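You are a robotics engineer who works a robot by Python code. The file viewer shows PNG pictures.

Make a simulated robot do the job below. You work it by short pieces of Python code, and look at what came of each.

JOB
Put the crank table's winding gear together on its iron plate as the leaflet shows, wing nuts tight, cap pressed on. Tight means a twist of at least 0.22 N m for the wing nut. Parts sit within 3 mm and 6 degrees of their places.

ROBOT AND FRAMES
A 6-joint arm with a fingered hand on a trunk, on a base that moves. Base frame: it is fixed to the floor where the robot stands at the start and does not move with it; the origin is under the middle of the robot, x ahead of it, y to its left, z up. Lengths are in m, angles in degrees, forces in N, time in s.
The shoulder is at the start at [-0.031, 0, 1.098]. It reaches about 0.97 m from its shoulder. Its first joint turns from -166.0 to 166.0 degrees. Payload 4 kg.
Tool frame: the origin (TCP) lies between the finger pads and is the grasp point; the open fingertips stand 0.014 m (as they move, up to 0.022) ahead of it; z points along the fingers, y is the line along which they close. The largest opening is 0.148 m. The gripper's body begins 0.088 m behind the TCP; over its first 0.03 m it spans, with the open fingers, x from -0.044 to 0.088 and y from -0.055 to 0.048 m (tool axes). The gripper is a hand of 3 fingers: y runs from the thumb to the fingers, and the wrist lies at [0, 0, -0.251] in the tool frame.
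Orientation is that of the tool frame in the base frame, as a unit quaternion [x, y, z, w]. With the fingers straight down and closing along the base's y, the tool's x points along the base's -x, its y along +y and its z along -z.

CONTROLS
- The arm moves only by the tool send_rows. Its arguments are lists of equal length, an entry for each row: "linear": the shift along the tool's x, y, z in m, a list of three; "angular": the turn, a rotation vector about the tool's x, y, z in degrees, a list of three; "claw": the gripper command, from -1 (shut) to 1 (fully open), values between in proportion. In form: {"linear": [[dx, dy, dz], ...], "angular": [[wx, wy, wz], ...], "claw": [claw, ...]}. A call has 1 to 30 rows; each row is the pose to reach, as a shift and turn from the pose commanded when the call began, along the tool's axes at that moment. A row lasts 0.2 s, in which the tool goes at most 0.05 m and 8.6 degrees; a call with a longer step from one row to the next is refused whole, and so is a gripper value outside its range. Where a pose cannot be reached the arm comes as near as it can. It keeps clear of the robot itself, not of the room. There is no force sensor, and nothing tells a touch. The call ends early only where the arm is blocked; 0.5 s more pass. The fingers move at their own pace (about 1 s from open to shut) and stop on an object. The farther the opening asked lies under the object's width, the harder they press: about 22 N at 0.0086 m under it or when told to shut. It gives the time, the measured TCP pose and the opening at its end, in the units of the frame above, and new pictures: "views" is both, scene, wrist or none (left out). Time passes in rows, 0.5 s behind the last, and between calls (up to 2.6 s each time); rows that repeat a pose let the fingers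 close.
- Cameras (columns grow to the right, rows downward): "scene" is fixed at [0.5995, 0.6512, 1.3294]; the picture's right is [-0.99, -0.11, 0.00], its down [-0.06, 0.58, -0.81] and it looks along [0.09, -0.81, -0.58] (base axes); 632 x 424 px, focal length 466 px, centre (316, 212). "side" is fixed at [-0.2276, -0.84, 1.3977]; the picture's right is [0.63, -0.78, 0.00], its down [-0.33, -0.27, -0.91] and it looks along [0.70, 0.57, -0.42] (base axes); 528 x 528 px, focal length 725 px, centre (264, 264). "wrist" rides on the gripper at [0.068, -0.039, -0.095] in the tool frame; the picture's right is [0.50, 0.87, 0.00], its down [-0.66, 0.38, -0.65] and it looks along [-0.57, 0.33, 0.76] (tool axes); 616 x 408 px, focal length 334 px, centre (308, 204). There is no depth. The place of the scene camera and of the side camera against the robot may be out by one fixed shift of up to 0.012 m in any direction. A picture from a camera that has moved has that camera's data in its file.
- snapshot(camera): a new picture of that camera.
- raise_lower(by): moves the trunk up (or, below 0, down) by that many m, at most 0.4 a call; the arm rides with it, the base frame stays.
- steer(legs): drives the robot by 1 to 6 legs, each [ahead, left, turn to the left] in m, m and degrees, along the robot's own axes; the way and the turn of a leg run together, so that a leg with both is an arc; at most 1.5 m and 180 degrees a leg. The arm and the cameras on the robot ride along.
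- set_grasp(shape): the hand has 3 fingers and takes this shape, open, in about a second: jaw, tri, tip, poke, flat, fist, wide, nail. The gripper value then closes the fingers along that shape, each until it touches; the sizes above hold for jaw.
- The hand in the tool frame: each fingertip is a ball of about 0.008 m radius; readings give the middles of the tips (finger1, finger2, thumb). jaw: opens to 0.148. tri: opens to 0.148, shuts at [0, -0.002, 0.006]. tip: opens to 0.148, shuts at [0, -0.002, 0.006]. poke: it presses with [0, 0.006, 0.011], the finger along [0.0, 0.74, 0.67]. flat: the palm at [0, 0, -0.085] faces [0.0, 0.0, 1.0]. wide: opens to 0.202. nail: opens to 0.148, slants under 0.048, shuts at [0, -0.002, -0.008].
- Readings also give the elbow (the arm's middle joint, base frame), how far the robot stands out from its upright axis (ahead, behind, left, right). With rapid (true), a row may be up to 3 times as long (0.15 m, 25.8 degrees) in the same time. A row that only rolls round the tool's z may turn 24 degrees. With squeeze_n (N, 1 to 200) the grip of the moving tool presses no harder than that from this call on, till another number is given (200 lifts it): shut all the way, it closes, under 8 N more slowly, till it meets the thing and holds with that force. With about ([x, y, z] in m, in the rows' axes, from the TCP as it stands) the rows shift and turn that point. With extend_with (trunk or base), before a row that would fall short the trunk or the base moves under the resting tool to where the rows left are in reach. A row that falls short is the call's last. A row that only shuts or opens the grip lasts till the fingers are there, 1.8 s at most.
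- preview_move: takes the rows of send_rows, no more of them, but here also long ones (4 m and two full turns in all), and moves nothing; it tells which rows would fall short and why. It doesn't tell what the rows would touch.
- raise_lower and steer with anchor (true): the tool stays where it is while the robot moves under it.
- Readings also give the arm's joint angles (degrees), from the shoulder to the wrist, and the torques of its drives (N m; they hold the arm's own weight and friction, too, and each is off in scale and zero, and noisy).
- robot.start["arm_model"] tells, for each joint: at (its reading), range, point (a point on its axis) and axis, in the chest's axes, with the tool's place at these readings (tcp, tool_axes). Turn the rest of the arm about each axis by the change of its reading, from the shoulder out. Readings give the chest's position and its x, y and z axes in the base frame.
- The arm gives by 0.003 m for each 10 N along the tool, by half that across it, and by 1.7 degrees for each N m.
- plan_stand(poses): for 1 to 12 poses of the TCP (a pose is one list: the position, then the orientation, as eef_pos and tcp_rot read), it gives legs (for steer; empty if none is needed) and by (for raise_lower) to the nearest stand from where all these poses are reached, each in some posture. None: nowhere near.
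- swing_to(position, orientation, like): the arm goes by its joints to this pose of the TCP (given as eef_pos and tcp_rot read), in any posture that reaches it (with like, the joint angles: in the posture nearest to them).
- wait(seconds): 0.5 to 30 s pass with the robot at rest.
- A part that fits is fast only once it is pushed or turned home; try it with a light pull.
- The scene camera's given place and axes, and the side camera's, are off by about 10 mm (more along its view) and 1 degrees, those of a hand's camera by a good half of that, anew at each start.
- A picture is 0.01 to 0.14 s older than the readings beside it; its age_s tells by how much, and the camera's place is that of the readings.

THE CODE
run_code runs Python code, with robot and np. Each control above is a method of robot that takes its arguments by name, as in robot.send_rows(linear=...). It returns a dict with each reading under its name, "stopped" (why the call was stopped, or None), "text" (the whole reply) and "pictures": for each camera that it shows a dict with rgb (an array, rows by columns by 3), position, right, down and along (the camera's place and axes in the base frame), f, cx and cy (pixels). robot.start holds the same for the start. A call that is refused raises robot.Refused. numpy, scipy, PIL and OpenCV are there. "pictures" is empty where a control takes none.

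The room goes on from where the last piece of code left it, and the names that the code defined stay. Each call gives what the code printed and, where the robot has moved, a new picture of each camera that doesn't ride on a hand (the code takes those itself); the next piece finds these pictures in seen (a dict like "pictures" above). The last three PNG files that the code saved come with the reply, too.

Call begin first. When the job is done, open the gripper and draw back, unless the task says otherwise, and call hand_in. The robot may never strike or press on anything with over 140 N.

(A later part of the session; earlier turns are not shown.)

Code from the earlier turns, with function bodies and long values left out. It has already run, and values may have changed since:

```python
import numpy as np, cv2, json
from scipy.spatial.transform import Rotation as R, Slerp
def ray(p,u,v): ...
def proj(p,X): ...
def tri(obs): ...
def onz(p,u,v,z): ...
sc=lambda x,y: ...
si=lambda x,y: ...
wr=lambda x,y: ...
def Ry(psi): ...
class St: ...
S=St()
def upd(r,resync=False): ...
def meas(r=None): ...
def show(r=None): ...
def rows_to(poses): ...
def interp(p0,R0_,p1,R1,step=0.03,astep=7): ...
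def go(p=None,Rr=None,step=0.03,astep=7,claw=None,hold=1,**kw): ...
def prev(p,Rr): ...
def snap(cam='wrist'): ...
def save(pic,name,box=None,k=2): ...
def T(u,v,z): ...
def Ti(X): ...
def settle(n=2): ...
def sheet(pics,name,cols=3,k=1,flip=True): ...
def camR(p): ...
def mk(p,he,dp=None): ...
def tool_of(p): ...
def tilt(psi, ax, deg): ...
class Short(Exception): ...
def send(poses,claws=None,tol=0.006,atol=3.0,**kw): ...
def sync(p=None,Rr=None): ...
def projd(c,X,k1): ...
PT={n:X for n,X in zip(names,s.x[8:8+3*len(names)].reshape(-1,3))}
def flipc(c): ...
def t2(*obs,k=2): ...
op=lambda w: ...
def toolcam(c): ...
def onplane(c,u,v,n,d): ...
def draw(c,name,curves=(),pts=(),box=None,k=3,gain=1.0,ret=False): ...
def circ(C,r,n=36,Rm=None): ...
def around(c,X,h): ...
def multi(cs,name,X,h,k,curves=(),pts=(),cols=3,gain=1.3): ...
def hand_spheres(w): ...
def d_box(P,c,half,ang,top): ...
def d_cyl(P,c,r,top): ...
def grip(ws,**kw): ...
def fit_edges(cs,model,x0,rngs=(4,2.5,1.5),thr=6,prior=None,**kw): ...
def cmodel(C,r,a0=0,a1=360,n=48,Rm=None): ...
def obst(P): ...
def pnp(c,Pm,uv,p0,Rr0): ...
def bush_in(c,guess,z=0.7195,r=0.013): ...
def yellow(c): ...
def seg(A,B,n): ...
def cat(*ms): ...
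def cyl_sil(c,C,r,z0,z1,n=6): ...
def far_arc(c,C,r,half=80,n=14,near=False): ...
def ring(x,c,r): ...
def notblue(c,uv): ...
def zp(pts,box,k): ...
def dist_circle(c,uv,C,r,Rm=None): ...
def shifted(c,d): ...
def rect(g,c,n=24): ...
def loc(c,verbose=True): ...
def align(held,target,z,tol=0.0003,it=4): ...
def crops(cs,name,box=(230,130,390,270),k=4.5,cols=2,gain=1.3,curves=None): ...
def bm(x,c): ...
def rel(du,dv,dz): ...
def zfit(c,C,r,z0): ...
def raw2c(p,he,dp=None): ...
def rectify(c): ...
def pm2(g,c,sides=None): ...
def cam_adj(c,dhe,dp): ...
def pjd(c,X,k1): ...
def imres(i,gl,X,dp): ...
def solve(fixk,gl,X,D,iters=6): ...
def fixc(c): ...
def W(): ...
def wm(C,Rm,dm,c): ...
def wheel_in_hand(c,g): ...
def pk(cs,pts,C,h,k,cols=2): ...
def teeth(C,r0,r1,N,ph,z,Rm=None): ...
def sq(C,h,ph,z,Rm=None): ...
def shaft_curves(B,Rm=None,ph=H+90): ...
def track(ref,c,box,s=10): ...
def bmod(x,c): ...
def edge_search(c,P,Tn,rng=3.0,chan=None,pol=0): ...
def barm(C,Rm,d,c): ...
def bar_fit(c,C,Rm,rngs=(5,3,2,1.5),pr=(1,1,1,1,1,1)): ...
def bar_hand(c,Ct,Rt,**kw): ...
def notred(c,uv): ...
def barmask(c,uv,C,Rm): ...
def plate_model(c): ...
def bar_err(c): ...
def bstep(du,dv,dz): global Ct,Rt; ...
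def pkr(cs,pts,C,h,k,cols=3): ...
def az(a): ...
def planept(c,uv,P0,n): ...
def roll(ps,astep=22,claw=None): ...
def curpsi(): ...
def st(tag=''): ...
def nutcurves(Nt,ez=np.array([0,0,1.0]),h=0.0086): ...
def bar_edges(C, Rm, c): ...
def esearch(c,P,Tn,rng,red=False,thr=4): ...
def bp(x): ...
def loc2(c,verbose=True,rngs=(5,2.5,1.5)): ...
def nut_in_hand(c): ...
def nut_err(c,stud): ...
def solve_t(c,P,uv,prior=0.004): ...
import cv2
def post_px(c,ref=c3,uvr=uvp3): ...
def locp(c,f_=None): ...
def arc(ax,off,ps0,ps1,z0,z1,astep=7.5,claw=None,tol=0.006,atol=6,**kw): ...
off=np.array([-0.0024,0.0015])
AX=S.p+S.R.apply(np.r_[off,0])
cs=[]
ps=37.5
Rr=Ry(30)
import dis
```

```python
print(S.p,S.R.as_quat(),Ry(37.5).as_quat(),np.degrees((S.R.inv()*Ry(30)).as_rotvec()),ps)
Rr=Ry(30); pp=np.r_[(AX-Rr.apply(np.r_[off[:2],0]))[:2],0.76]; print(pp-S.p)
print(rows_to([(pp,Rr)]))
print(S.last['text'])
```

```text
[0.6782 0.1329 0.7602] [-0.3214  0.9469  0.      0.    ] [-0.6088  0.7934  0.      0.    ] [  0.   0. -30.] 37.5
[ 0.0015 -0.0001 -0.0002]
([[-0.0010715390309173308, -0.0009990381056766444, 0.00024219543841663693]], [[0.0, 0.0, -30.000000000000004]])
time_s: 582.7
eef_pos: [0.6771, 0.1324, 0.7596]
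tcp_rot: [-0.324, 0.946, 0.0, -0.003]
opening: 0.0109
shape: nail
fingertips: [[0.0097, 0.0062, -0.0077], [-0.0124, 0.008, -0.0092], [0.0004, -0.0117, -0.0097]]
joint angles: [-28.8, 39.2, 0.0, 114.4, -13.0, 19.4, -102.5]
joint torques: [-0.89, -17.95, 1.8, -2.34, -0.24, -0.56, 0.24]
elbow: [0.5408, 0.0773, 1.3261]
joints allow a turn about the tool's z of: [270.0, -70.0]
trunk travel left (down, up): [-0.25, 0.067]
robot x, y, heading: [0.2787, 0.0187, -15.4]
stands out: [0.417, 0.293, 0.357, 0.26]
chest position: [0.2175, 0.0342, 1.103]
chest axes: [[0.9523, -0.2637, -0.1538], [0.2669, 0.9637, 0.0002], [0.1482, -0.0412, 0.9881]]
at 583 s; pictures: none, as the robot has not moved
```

```python
R0=R.from_quat([0,1,0,0]); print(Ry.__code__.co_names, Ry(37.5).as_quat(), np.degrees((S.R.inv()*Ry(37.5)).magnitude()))
import types
def gl(co):
    out={i.argval for i in dis.get_instructions(co) if i.opname=='LOAD_GLOBAL'}
    for k in co.co_consts:
        if isinstance(k,types.CodeType): out|=gl(k)
    return out
G=globals(); used={}
for n_,f_ in list(G.items()):
    if isinstance(f_,types.FunctionType) and f_.__code__.co_filename.startswith('code'):
        for g_ in gl(f_.__code__):
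            if g_ in G and not callable(G[g_]) and not isinstance(G[g_],types.ModuleType): used.setdefault(g_,[]).append(n_)
for k_,v_ in used.items(): print(k_,v_[:6])
print(sorted(n_ for n_,f_ in G.items() if isinstance(f_,types.FunctionType)))
```

```text
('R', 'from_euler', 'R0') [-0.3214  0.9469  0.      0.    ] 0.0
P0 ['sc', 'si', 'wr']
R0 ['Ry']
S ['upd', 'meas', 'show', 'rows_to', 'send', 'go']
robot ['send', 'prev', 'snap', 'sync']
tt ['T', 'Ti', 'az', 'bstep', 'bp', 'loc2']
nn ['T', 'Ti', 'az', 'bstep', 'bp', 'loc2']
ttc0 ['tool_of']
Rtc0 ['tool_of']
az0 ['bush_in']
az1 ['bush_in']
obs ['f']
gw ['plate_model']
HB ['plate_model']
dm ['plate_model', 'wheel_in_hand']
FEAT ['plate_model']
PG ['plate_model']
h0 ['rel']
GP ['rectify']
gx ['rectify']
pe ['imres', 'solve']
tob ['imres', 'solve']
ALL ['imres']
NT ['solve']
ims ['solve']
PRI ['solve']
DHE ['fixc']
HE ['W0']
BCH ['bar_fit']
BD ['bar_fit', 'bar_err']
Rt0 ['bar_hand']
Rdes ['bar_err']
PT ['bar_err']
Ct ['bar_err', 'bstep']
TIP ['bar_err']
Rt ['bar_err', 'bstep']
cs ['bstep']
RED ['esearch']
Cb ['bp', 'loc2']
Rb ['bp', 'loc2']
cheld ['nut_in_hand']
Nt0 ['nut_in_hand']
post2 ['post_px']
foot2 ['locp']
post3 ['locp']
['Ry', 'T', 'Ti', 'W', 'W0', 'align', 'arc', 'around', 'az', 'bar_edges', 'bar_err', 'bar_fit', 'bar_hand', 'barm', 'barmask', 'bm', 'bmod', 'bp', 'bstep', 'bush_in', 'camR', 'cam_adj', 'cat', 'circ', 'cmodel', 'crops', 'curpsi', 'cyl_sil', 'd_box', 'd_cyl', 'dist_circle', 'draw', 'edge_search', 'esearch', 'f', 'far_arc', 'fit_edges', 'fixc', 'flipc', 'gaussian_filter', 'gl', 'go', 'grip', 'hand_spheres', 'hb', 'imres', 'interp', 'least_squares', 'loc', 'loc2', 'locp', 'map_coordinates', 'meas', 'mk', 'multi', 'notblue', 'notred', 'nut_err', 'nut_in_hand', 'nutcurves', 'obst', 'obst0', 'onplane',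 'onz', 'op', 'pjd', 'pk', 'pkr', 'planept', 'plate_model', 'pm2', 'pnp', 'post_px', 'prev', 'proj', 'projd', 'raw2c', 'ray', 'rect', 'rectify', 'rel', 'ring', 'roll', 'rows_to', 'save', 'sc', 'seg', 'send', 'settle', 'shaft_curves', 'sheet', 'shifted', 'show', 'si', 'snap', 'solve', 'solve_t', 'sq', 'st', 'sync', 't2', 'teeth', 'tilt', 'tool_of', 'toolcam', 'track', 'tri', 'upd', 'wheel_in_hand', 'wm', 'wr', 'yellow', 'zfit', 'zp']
at 583 s; pictures: none, as the robot has not moved
```

```python
cs=[];ps=37.5
for i in range(3):
    arc(AX,off,ps,ps-45,S.p[2],S.p[2]-0.0002); ps-=45
    c=W(); cs.append(c); print(ps,Ti(c['tp'])); st()
crops(cs,'a.png',box=(248,120,368,250),k=4.1,cols=3,gain=1.5)
```

```text
-7.5 [0.6168 0.3105 0.7608]
 cmd [0.6161 0.3103 0.76  ] eef [0.6152 0.3104 0.7605] op 0.0115 r [12.9 16.  11.7] z [-9.1 -7.5 -9.7] tq [-0.82, -17.34, 1.85, -1.27, -0.03, -0.17, 0.23]
-52.5 [0.6146 0.3135 0.7604]
 cmd [0.6154 0.3124 0.7598] eef [0.6149 0.3123 0.7597] op 0.0115 r [11.5 16.  11.7] z [-8.8 -7.5 -9.7] tq [-0.63, -16.54, 1.44, -0.49, -0.11, 0.05, 0.22]
-97.5 [0.616  0.3128 0.7591]
 cmd [0.6164 0.3143 0.7596] eef [0.6156 0.3123 0.7592] op 0.0111 r [11.4 16.  11.7] z [-9.  -7.5 -9.7] tq [-1.76, -16.36, 2.1, 0.27, 0.0, 0.36, 0.09]
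at 587 s; pictures: scene, side, a.png
```

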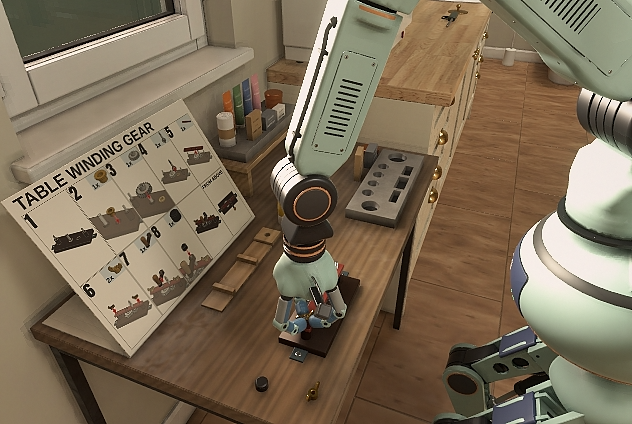

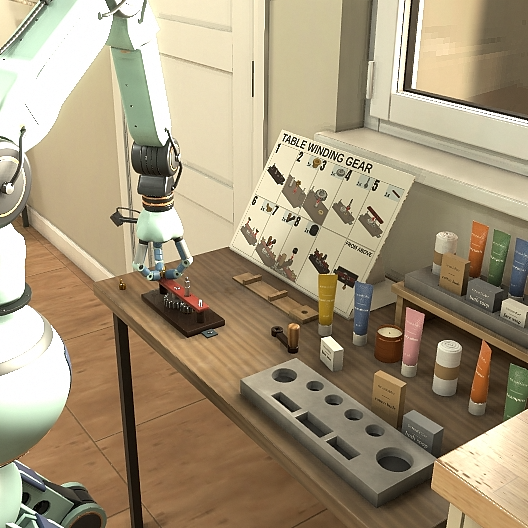

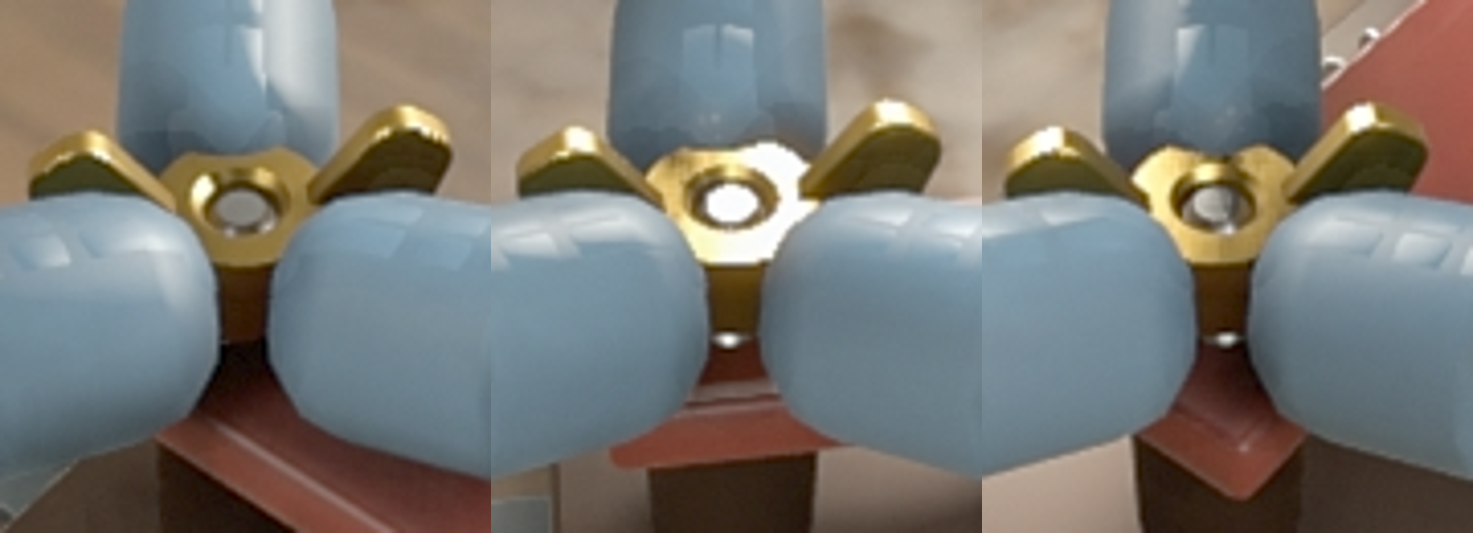

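```python
cs=[]
for i in range(3):
    arc(AX,off,ps,ps-45,S.p[2],S.p[2]-0.0001); ps-=45
    c=W(); cs.append(c); print(ps,Ti(c['tp'])); st()
print(S.last["joints allow a turn about the tool's z of"],S.last['joint angles'])
crops(cs,'a.png',box=(248,120,368,250),k=4.1,cols=3,gain=1.5)
```

```text
-142.5 [0.6177 0.3144 0.7586]
 cmd [0.6185 0.315  0.7595] eef [0.6189 0.3143 0.7594] op 0.011 r [11.9 14.6 11.7] z [-7.3 -8.2 -9.7] tq [-1.44, -17.17, 1.35, -1.41, 0.03, 0.17, 0.19]
-187.5 [0.6194 0.3138 0.7603]
 cmd [0.6204 0.314  0.7594] eef [0.6193 0.3129 0.7595] op 0.011 r [12.6 14.6 11.7] z [-8.4 -8.2 -9.7] tq [-2.02, -17.26, 1.76, -0.88, -0.01, -0.31, 0.18]
-232.5 [0.6209 0.3129 0.758 ]
 cmd [0.621  0.3119 0.7593] eef [0.6204 0.3116 0.7596] op 0.0112 r [12.5 15.7 11.7] z [-9.  -8.9 -9.7] tq [-1.32, -16.72, 1.53, -1.85, -0.02, -0.23, 0.22]
[0.0, -340.0] [-28.8, 39.7, 0.0, 113.5, -12.0, 19.9, 166.6]
at 592 s; pictures: scene, side, a.png
```

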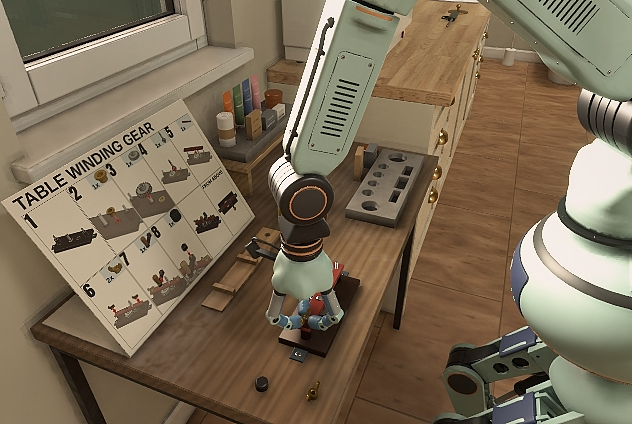

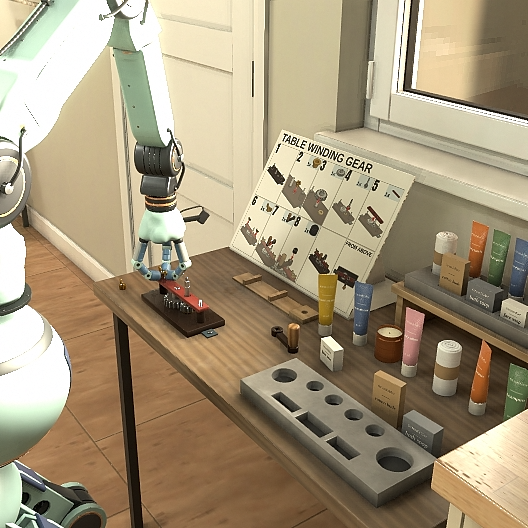

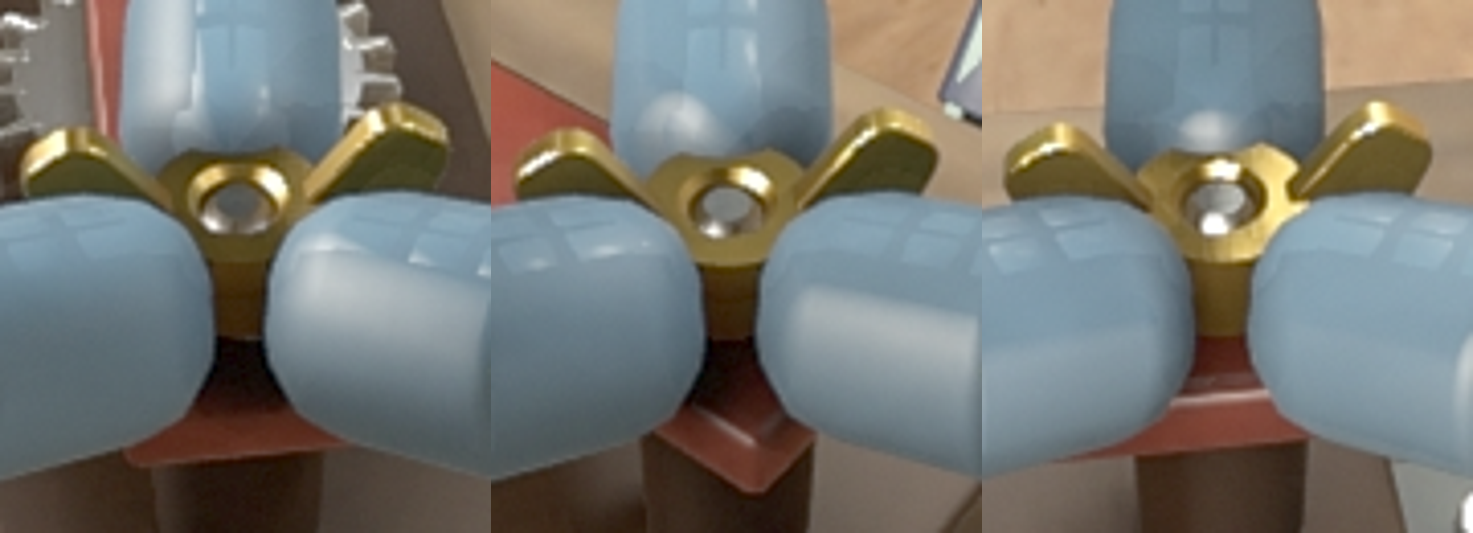

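```python
grip([0.02,0.035,0.046,0.046],squeeze_n=6)
cs=[loc2(W())]
go(np.r_[AX[:2],0.765],ps)
for ps in (-142.5,-52.5,37.5):
    roll(ps); cs.append(loc2(W()))
ST=PT['studL']
def ncv(ST,zb): return [circ(np.r_[ST[:2],zb+0.0086],0.0076),circ(np.r_[ST[:2],zb],0.0076),circ(ST,0.0019)]
multi(cs,'a.png',ST-[0,0,0.003],52,7,curves=ncv(ST,0.761),cols=2,gain=1.3)
```

```text
loc2 d [-1.95 -0.53 -0.2 ] [0.19 0.01 0.  ] med 0.22 37 46 true-cmd [-1.55  0.58 -1.73]
 loc2 d [-0.53  0.08 -0.94] [ 0.11 -0.47 -0.21] med 0.29 62 74 true-cmd [-1.45  0.17 -0.23]
 loc2 d [-0.29 -1.17 -1.61] [ 0.02 -0.01 -0.02] med 0.3 29 42 true-cmd [-0.28 -0.76 -1.91]
 loc2 d [-0.12  0.45 -1.54] [-0.02 -0.02  0.42] med 0.27 30 45 true-cmd [-0.48  1.02 -1.34]
at 599 s; pictures: scene, side, a.png
```

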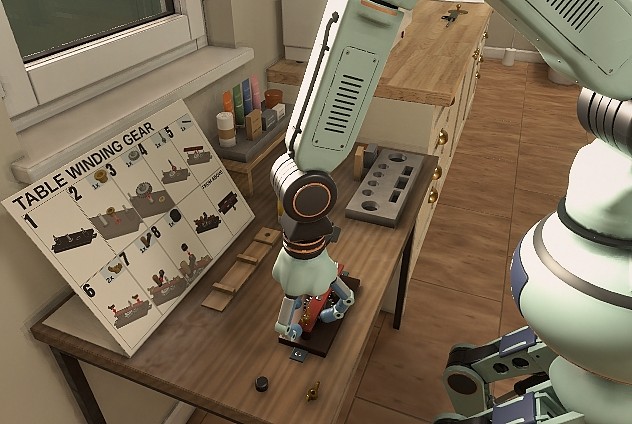

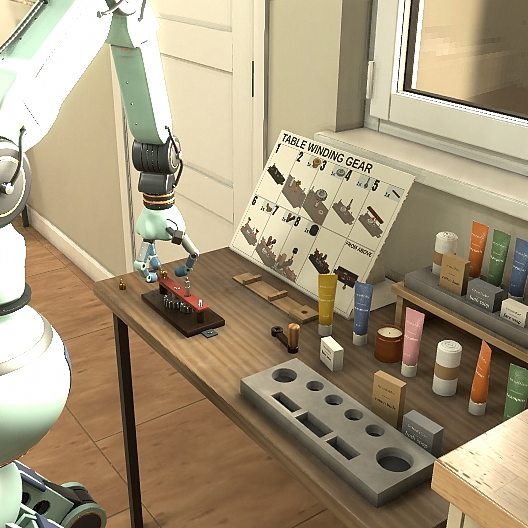

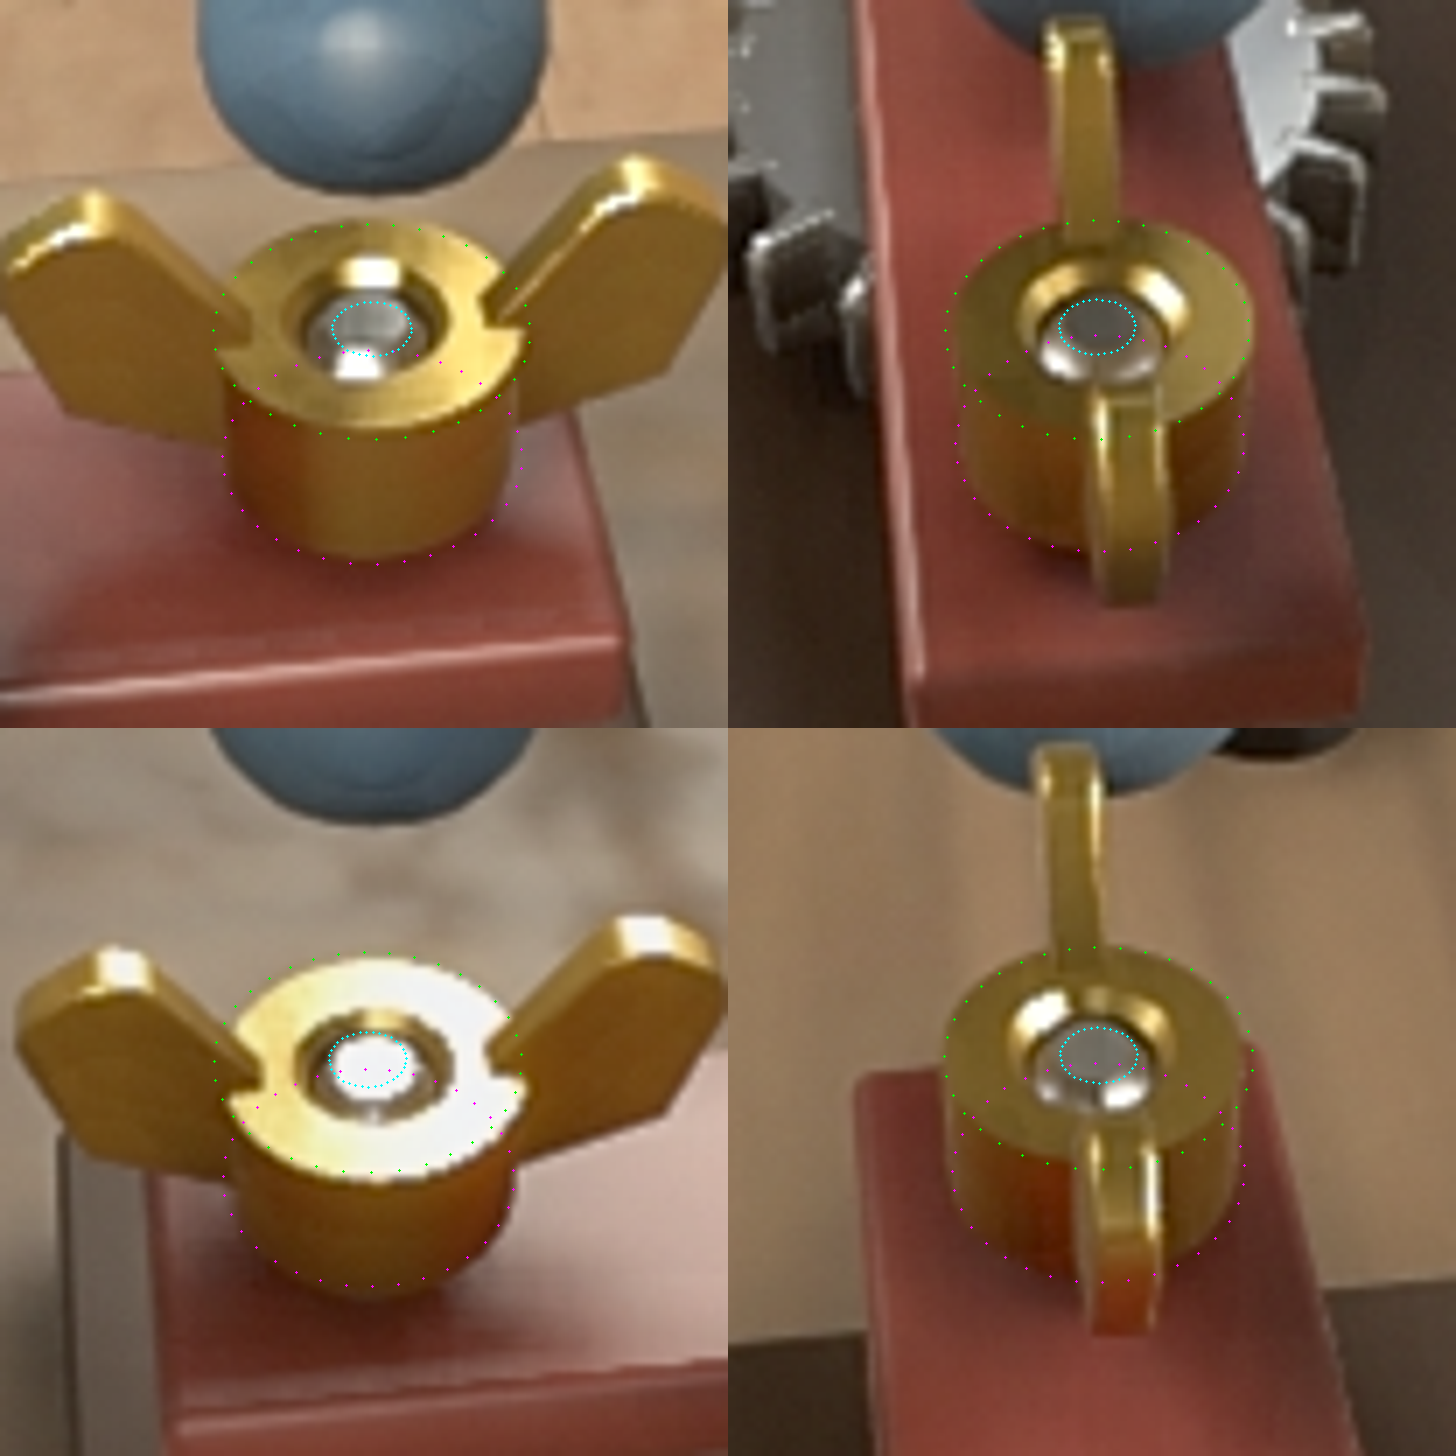

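```python
WING=np.array([(4.8,8.6),(11.5,16.3),(14.3,16.3),(17,12.2),(14.8,5.2),(7.5,1.8)])*1e-3
def brass(c):
    im=c['rgb'].astype(np.float32); return ((im[...,1]-im[...,2]>0.42*im[...,1])&(im[...,1]>0.6*im[...,0])&(im[...,1]>45)).astype(np.float32)
def nut_mask(c,B,a,box,k=3):
    M=np.zeros(((box[3]-box[1])*k,(box[2]-box[0])*k),np.uint8)
    def fill(P):
        uv=(proj(c,P)-box[:2]+0.5)*k-0.5; cv2.fillConvexPoly(M,cv2.convexHull(np.round(uv*16).astype(np.int32)),1,shift=4)
    fill(np.vstack([circ(B,0.0076),circ(B+[0,0,0.0086],0.0076)]))
    for s in (0,180):
        d=az(a+s); n=az(a+s+90)
        fill(np.vstack([B+WING[:,:1]*d+WING[:,1:]*[0,0,1]+n*t for t in (-0.0015,0.0015)]))
    return M
def nut_fit(c,ST,a0,zb=0.760,span=40):
    g=proj(c,(ST-[0,0,0.002])[None])[0].astype(int); box=np.array([g[0]-70,g[1]-65,g[0]+70,g[1]+60]); k=3
    m=cv2.resize(brass(c)[box[1]:box[3],box[0]:box[2]],None,fx=k,fy=k,interpolation=cv2.INTER_LINEAR)
    def sc_(x):
        M=nut_mask(c,np.r_[ST[:2],zb]+c['right']*x[1]*1e-3+np.array([0,0,x[2]*1e-3]),x[0],box,k); return -(M*m).sum()/(M.sum()+m.sum()-(M*m).sum())
    a=min(np.arange(a0-span,a0+span+1,4),key=lambda a:sc_([a,0,0]))
    from scipy.optimize import minimize
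    s=minimize(sc_,[a,0,0],method='Nelder-Mead',options=dict(initial_simplex=[[a,0,0],[a+3,0,0],[a,0.7,0],[a,0,0.9]],xatol=0.05,fatol=1e-4))
    return round(s.x[0],1),round(zb+s.x[2]*1e-3,4),round(s.x[1],2),round(-s.fun,2)
for c in cs: print(nut_fit(c,ST,88))
def tq7(n=1):
    v=[S.last['joint torques'][6]]
    for i in range(n-1):
        upd(robot.wait(seconds=0.5)); v.append(S.last['joint torques'][6])
    return round(float(np.mean(v)),3)
def take(AX,wing,ps,z,sq_):
    # choose the finger that faces the hub; the nut's axis lies 2.6 mm toward it
    fa=[ps+45.5,ps+165.5,ps-74.5]; hub=min(fa,key=lambda a:abs((a-wing)%180-90))
    off=Ry(ps).inv().apply(az(hub)*0.0026)[:2]
    roll(ps)
    go(np.r_[(AX-Ry(ps).apply(np.r_[off,0]))[:2],z],ps,step=0.005)
    grip([0.03,0.0,0.0,0.0],squeeze_n=sq_); upd(robot.wait(seconds=0.5)); st('take')
    return off
ps=72.5
off=take(AX,88,ps,0.7597,6)
cs=[W()]
for i in range(10):
    arc(AX,off,ps,ps-30,S.p[2],S.p[2]-0.00004); ps-=30
    t_=tq7(); print(ps,t_,S.last['opening'],S.last['joint torques'][1])
    if i%2==1: cs.append(W())
    if abs(t_-0.19)>0.2 or S.last['opening']>0.014: cs.append(W()); break
crops(cs,'a.png',box=(248,120,368,250),k=4.1,cols=3,gain=1.5)
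```

```text
(np.float64(89.2), np.float64(0.7617), np.float64(-0.17), np.float64(0.66))
(np.float64(88.2), np.float64(0.7614), np.float64(0.4), np.float64(0.53))
(np.float64(90.7), np.float64(0.761), np.float64(0.46), np.float64(0.23))
(np.float64(87.5), np.float64(0.7614), np.float64(-0.42), np.float64(0.55))
take cmd [0.6156 0.3122 0.7597] eef [0.6154 0.3116 0.7582] op 0.0113 r [11.2 11.2 16.1] z [-8.3 -7.8 -8.5] tq [-1.45, -18.75, 2.04, -1.56, -0.17, -0.01, 0.22]
42.5 0.14 0.0112 -18.57
12.5 0.11 0.0112 -17.82
-17.5 0.09 0.0113 -18.35
-47.5 0.2 0.0112 -19.22
-77.5 0.24 0.0112 -17.89
-107.5 0.26 0.0112 -18.16
-137.5 0.16 0.0112 -18.97
-167.5 0.29 0.0112 -19.03
-197.5 0.21 0.0107 -20.5
-227.5 0.18 0.0106 -19.26
at 617 s; pictures: scene, side, a.png
```

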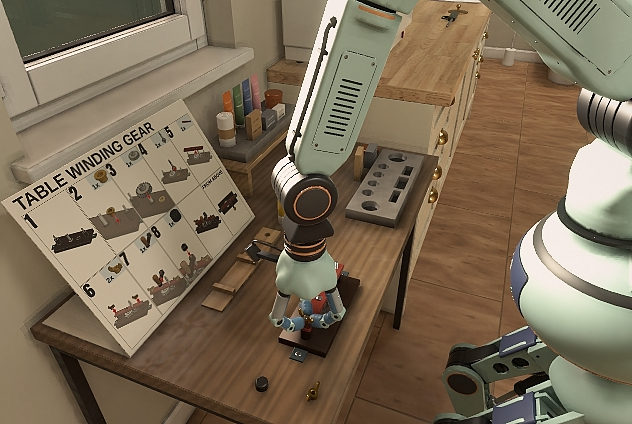

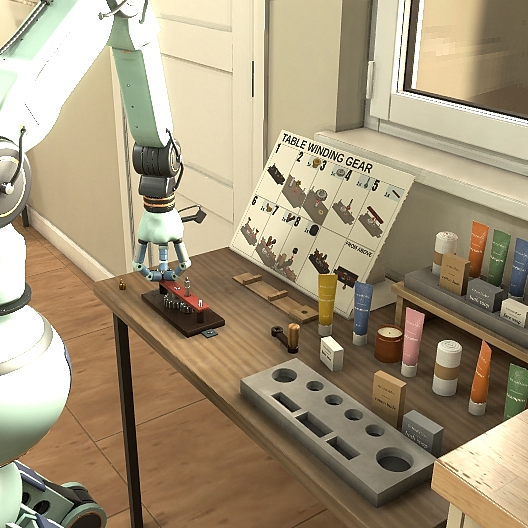

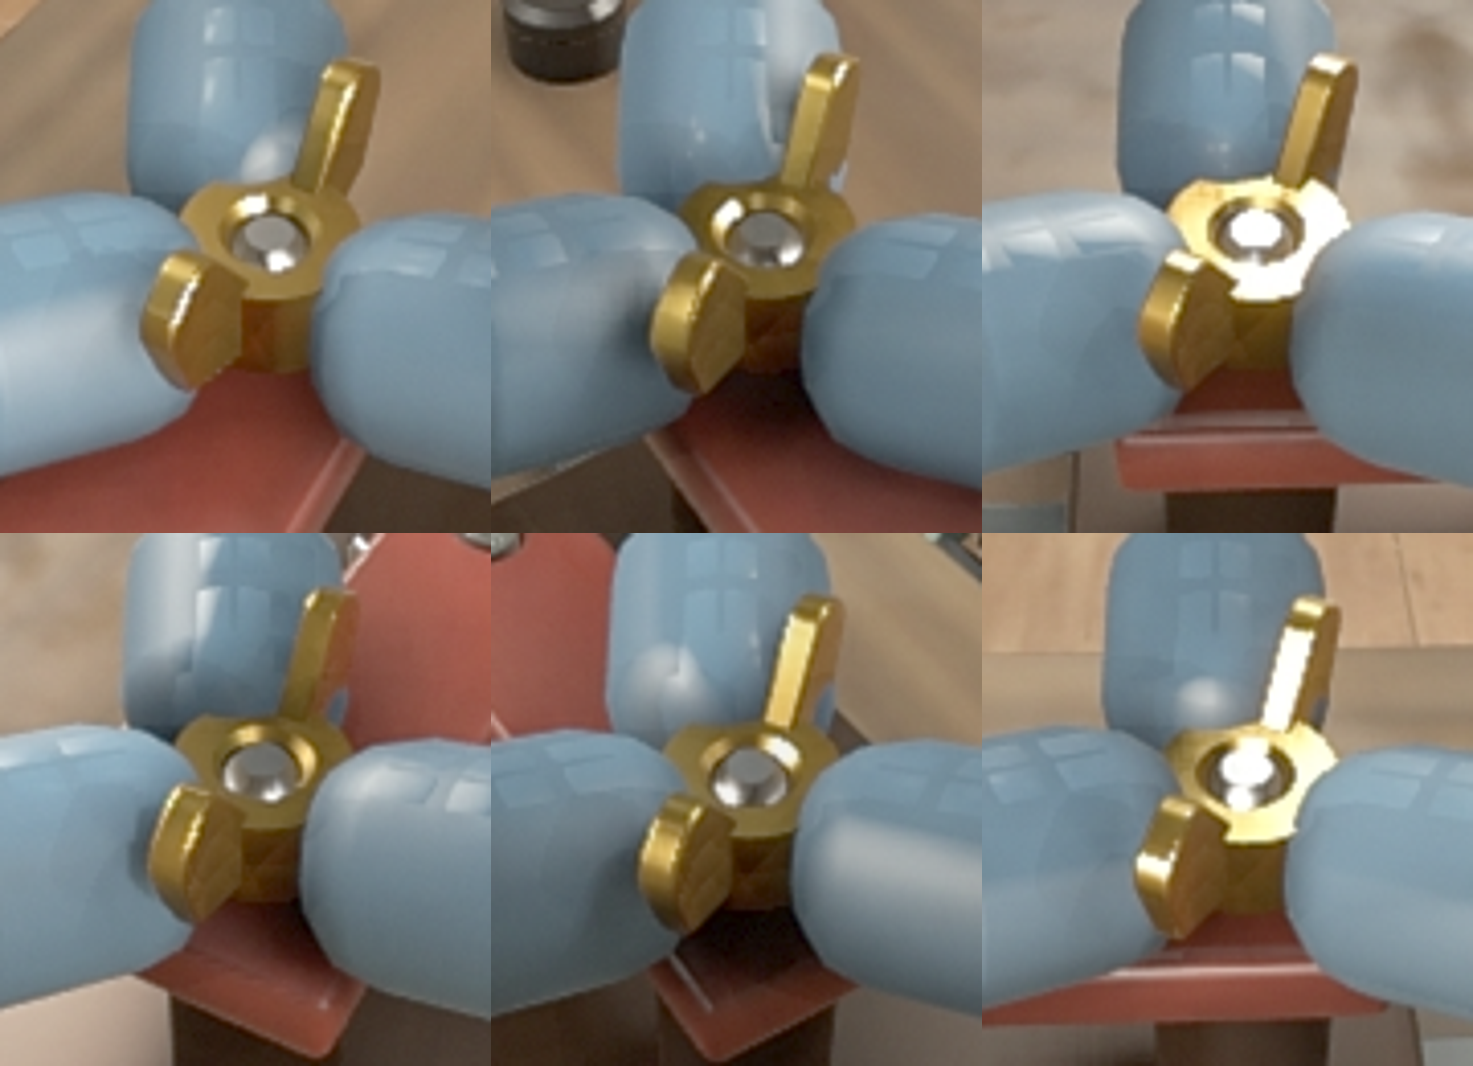

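```python
def release(AX,ps,z=None,w=0.046):
    grip([0.02,0.035,w,w],squeeze_n=6)
    go(np.r_[AX[:2],S.p[2]+0.003 if z is None else z],ps)
def cycle(wing,z,sq_=6,psmax=100,psmin=-232):
    global ps,off
    ps0=max(p_ for p_ in wing-135.5+60*np.arange(-10,10) if p_<=psmax)
    roll(ps0); c=loc2(W(),verbose=False); f_=nut_fit(c,ST,wing); print('nut',f_)
    wing=f_[0]; ps=max(p_ for p_ in wing-135.5+60*np.arange(-10,10) if p_<=psmax+6)
    off=take(AX,wing,ps,z,sq_)
    out=[c]; tight=False; log=[]
    while ps>psmin+5:
        d=min(30,ps-psmin)
        arc(AX,off,ps,ps-d,S.p[2],max(0.7588,S.p[2]-d/360*0.001)); ps-=d; wing-=d
        t_=tq7(); log.append((round(ps),t_,S.last['opening'],S.last['joint torques'][1]))
        if abs(t_-0.19)>0.2 or S.last['opening']>0.0135: tight=True; break
    out.append(W()); print(log)
    return (wing+6)%180,tight,out
release(AX,ps)
wing,tight,out=cycle(154,0.7593)
print(wing,tight)
crops(out,'a.png',box=(238,110,378,250),k=5,cols=2,gain=1.4)
```

```text
nut (np.float64(153.8), np.float64(0.761), np.float64(-0.42), np.float64(0.43))
take cmd [0.6194 0.3145 0.7593] eef [0.6189 0.3136 0.7589] op 0.0105 r [15.6 11.6 12.4] z [-8.2 -8.5 -8. ] tq [-0.94, -18.05, 1.59, -1.3, -0.21, 0.0, 0.11]
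[(48, 0.08, 0.0106, -18.42), (18, 0.12, 0.0103, -17.47), (-12, 0.05, 0.0103, -17.51), (-42, 0.17, 0.0096, -17.69), (-72, 0.15, 0.0096, -17.85), (-102, 0.24, 0.0101, -17.83), (-132, 0.18, 0.0103, -17.46), (-162, 0.18, 0.0103, -18.45), (-192, 0.2, 0.0103, -18.19), (-222, 0.09, 0.0113, -18.0), (-232, 0.27, 0.0107, -18.37)]
29.5 False
at 642 s; pictures: scene, side, a.png
```

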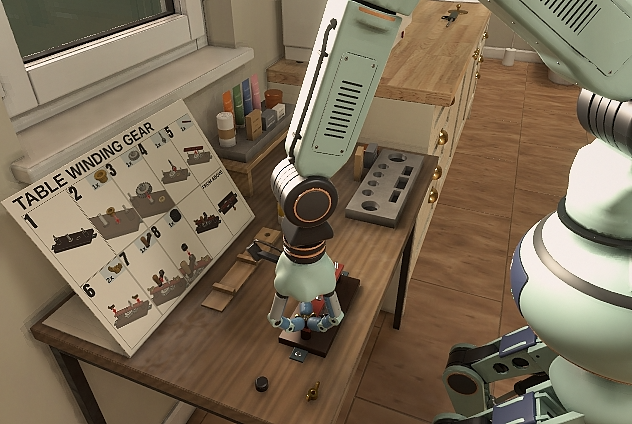

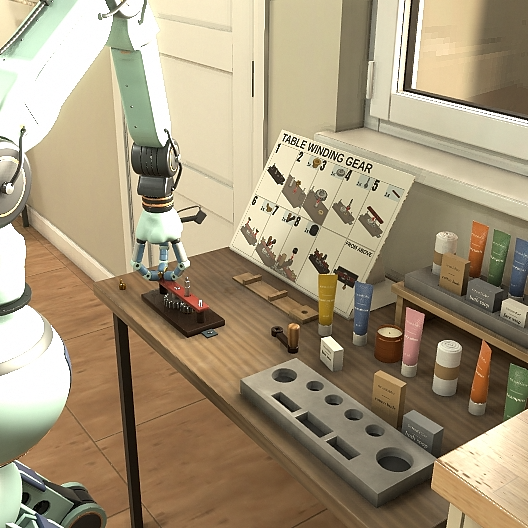

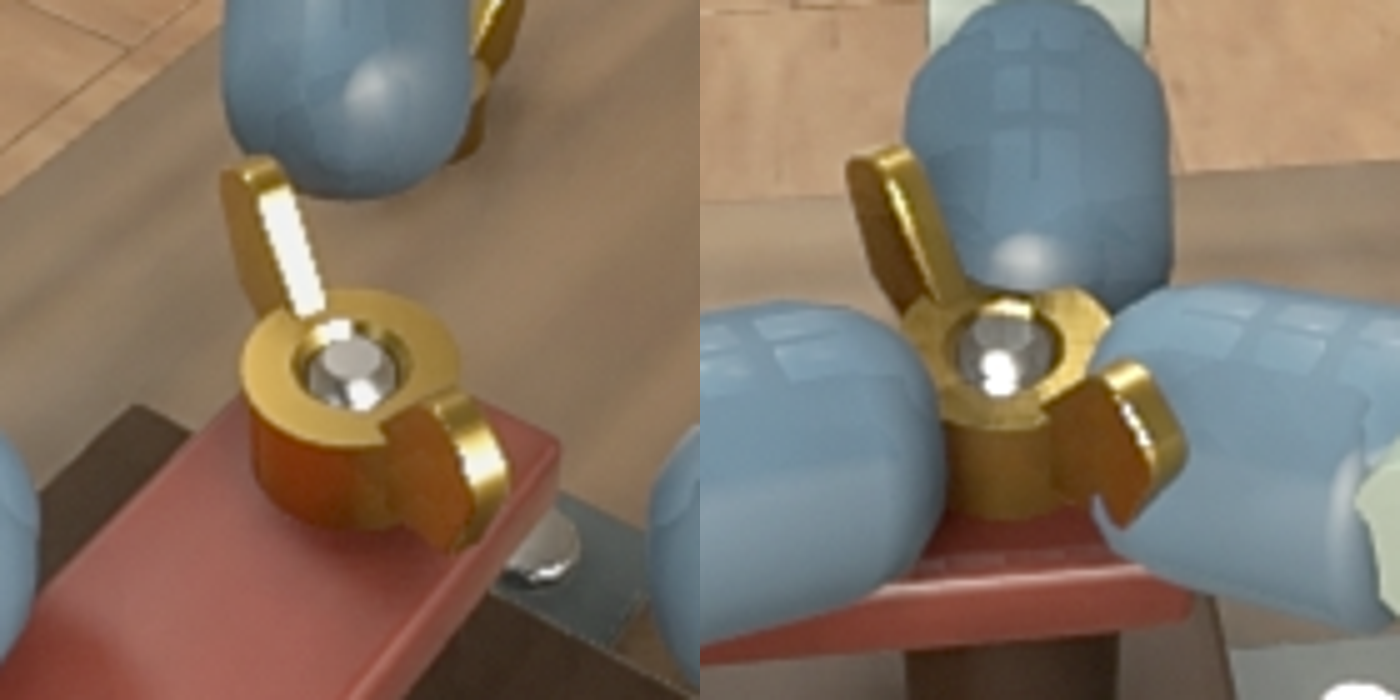

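```python
outs=[]
for k_ in range(2):
    release(AX,ps)
    wing,tight,out=cycle(wing,0.7590); outs+=out
    print(wing,tight)
    if tight: break
crops(outs,'a.png',box=(238,110,378,250),k=4.5,cols=2,gain=1.4)
```

```text
nut (np.float64(30.3), np.float64(0.7603), np.float64(-0.29), np.float64(0.4))
take cmd [0.6195 0.3099 0.759 ] eef [0.6193 0.3098 0.7577] op 0.01 r [11.  14.6 12.8] z [-7.8 -7.8 -8.4] tq [-2.06, -18.78, 1.28, -2.69, -0.22, -0.47, 0.13]
[(45, 0.07, 0.0103, -18.73), (15, 0.13, 0.0098, -17.53), (-15, 0.19, 0.0098, -18.89), (-45, 0.29, 0.0093, -18.61), (-75, 0.1, 0.0094, -18.25), (-105, 0.16, 0.0099, -18.8), (-135, 0.24, 0.0093, -17.19), (-165, 0.18, 0.0093, -18.03), (-195, 0.11, 0.0093, -19.51), (-225, 0.24, 0.0093, -19.75), (-232, 0.14, 0.0094, -19.18)]
89.5 False
nut (np.float64(90.8), np.float64(0.7594), np.float64(-0.64), np.float64(0.48))
take cmd [0.6156 0.3121 0.759 ] eef [0.6143 0.311  0.7589] op 0.0111 r [11.9 11.3 16. ] z [-8.5 -7.4 -7.9] tq [-1.74, -18.11, 1.7, -2.25, -0.12, -0.07, 0.14]
[(45, 0.14, 0.0111, -17.31), (15, 0.18, 0.0112, -17.31), (-15, 0.1, 0.0114, -17.8), (-45, 0.12, 0.0106, -17.19), (-75, 0.21, 0.0105, -17.58), (-105, 0.17, 0.01, -16.94), (-135, 0.28, 0.0101, -17.29), (-165, 0.12, 0.0108, -18.16), (-195, 0.15, 0.0108, -18.3), (-225, 0.13, 0.0107, -18.32), (-232, 0.14, 0.0103, -19.13)]
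149.5 False
at 692 s; pictures: scene, side, a.png
```

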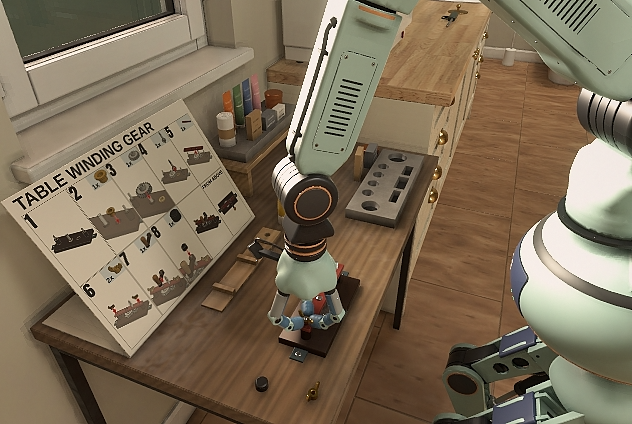

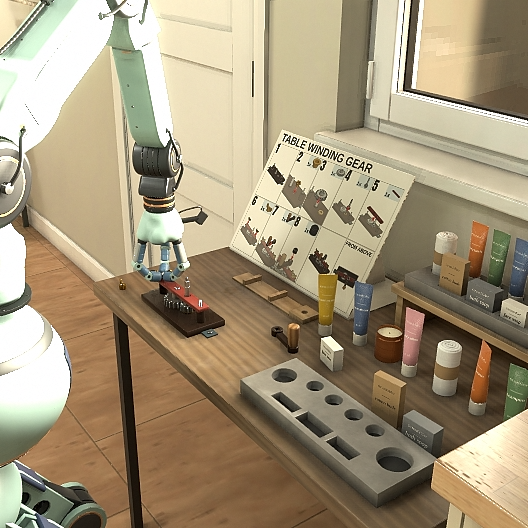

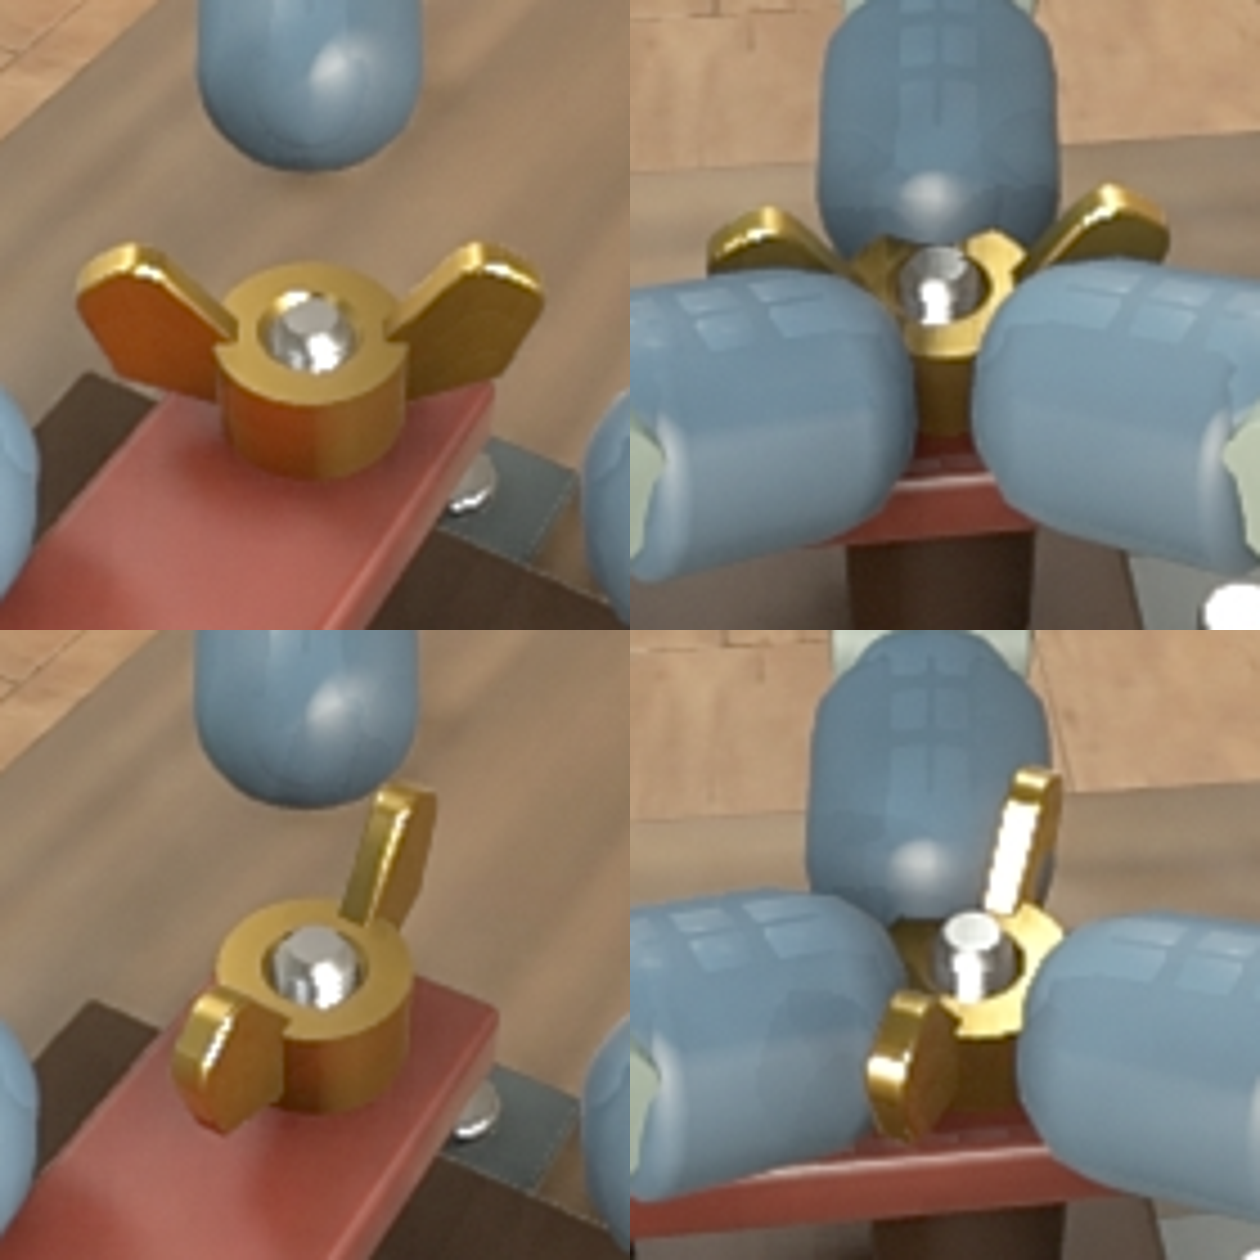

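```python
outs=[]
for k_ in range(2):
    release(AX,ps)
    wing,tight,out=cycle(wing,0.7590); outs+=out
    print(wing,tight)
    if tight: break
crops(outs,'a.png',box=(238,110,378,250),k=4.5,cols=2,gain=1.4)
```

```text
nut (np.float64(154.0), np.float64(0.7588), np.float64(0.18), np.float64(0.42))
take cmd [0.6194 0.3145 0.759 ] eef [0.6182 0.3136 0.7587] op 0.0098 r [15.3 10.8 12.9] z [-8.2 -8.1 -8.6] tq [-0.64, -18.13, 1.58, -2.62, -0.2, -0.06, 0.1]
[(48, 0.23, 0.0098, -17.68), (18, 0.21, 0.0099, -16.85), (-12, 0.26, 0.0098, -15.72), (-42, 0.48, 0.0096, -15.98)]
40.0 True
at 708 s; pictures: scene, side, a.png
```

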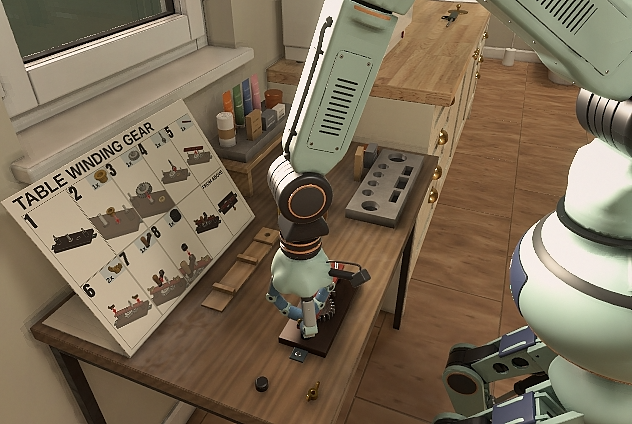

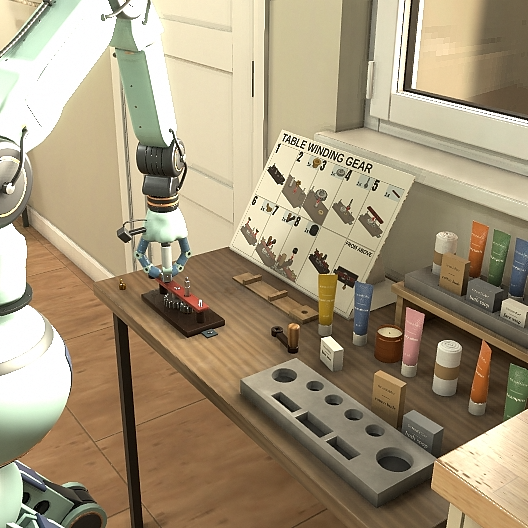

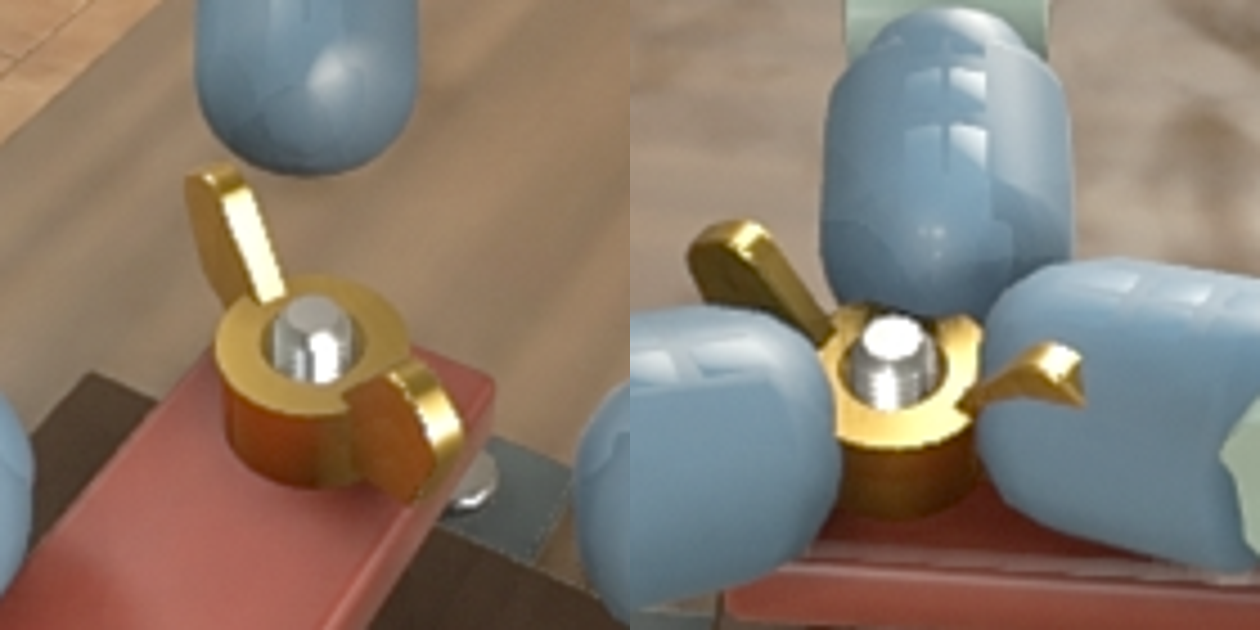

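```python
v=[]
for i in range(10):
    upd(robot.wait(seconds=0.5)); v.append(S.last['joint torques'][6])
print(v,np.mean(v)); st()
c=W(); c=loc2(c)
print(nut_fit(c,ST,55), S.last['joint angles'])
crops([out[1],c],'a.png',box=(238,110,378,250),k=5,cols=2,gain=1.4)
```

```text
[0.39, 0.42, 0.4, 0.37, 0.46, 0.51, 0.42, 0.39, 0.42, 0.54] 0.43200000000000005
 cmd [0.6197 0.31   0.7588] eef [0.625  0.3089 0.7599] op 0.0095 r [17.9  7.9 12.7] z [-7.2 -8.9 -8.3] tq [-6.15, -16.12, 1.79, 3.14, 1.0, 1.58, 0.54]
 loc2 d [-1.75 -0.44 -1.05] [-0.04 -0.01  0.19] med 0.3 39 45 true-cmd [ 4.7  -1.66 -1.02]
(np.float64(56.9), np.float64(0.7579), np.float64(0.63), np.float64(0.21)) [-28.4, 39.5, 0.0, 113.7, -12.2, 19.4, -25.1]
at 713 s; pictures: scene, side, a.png
```

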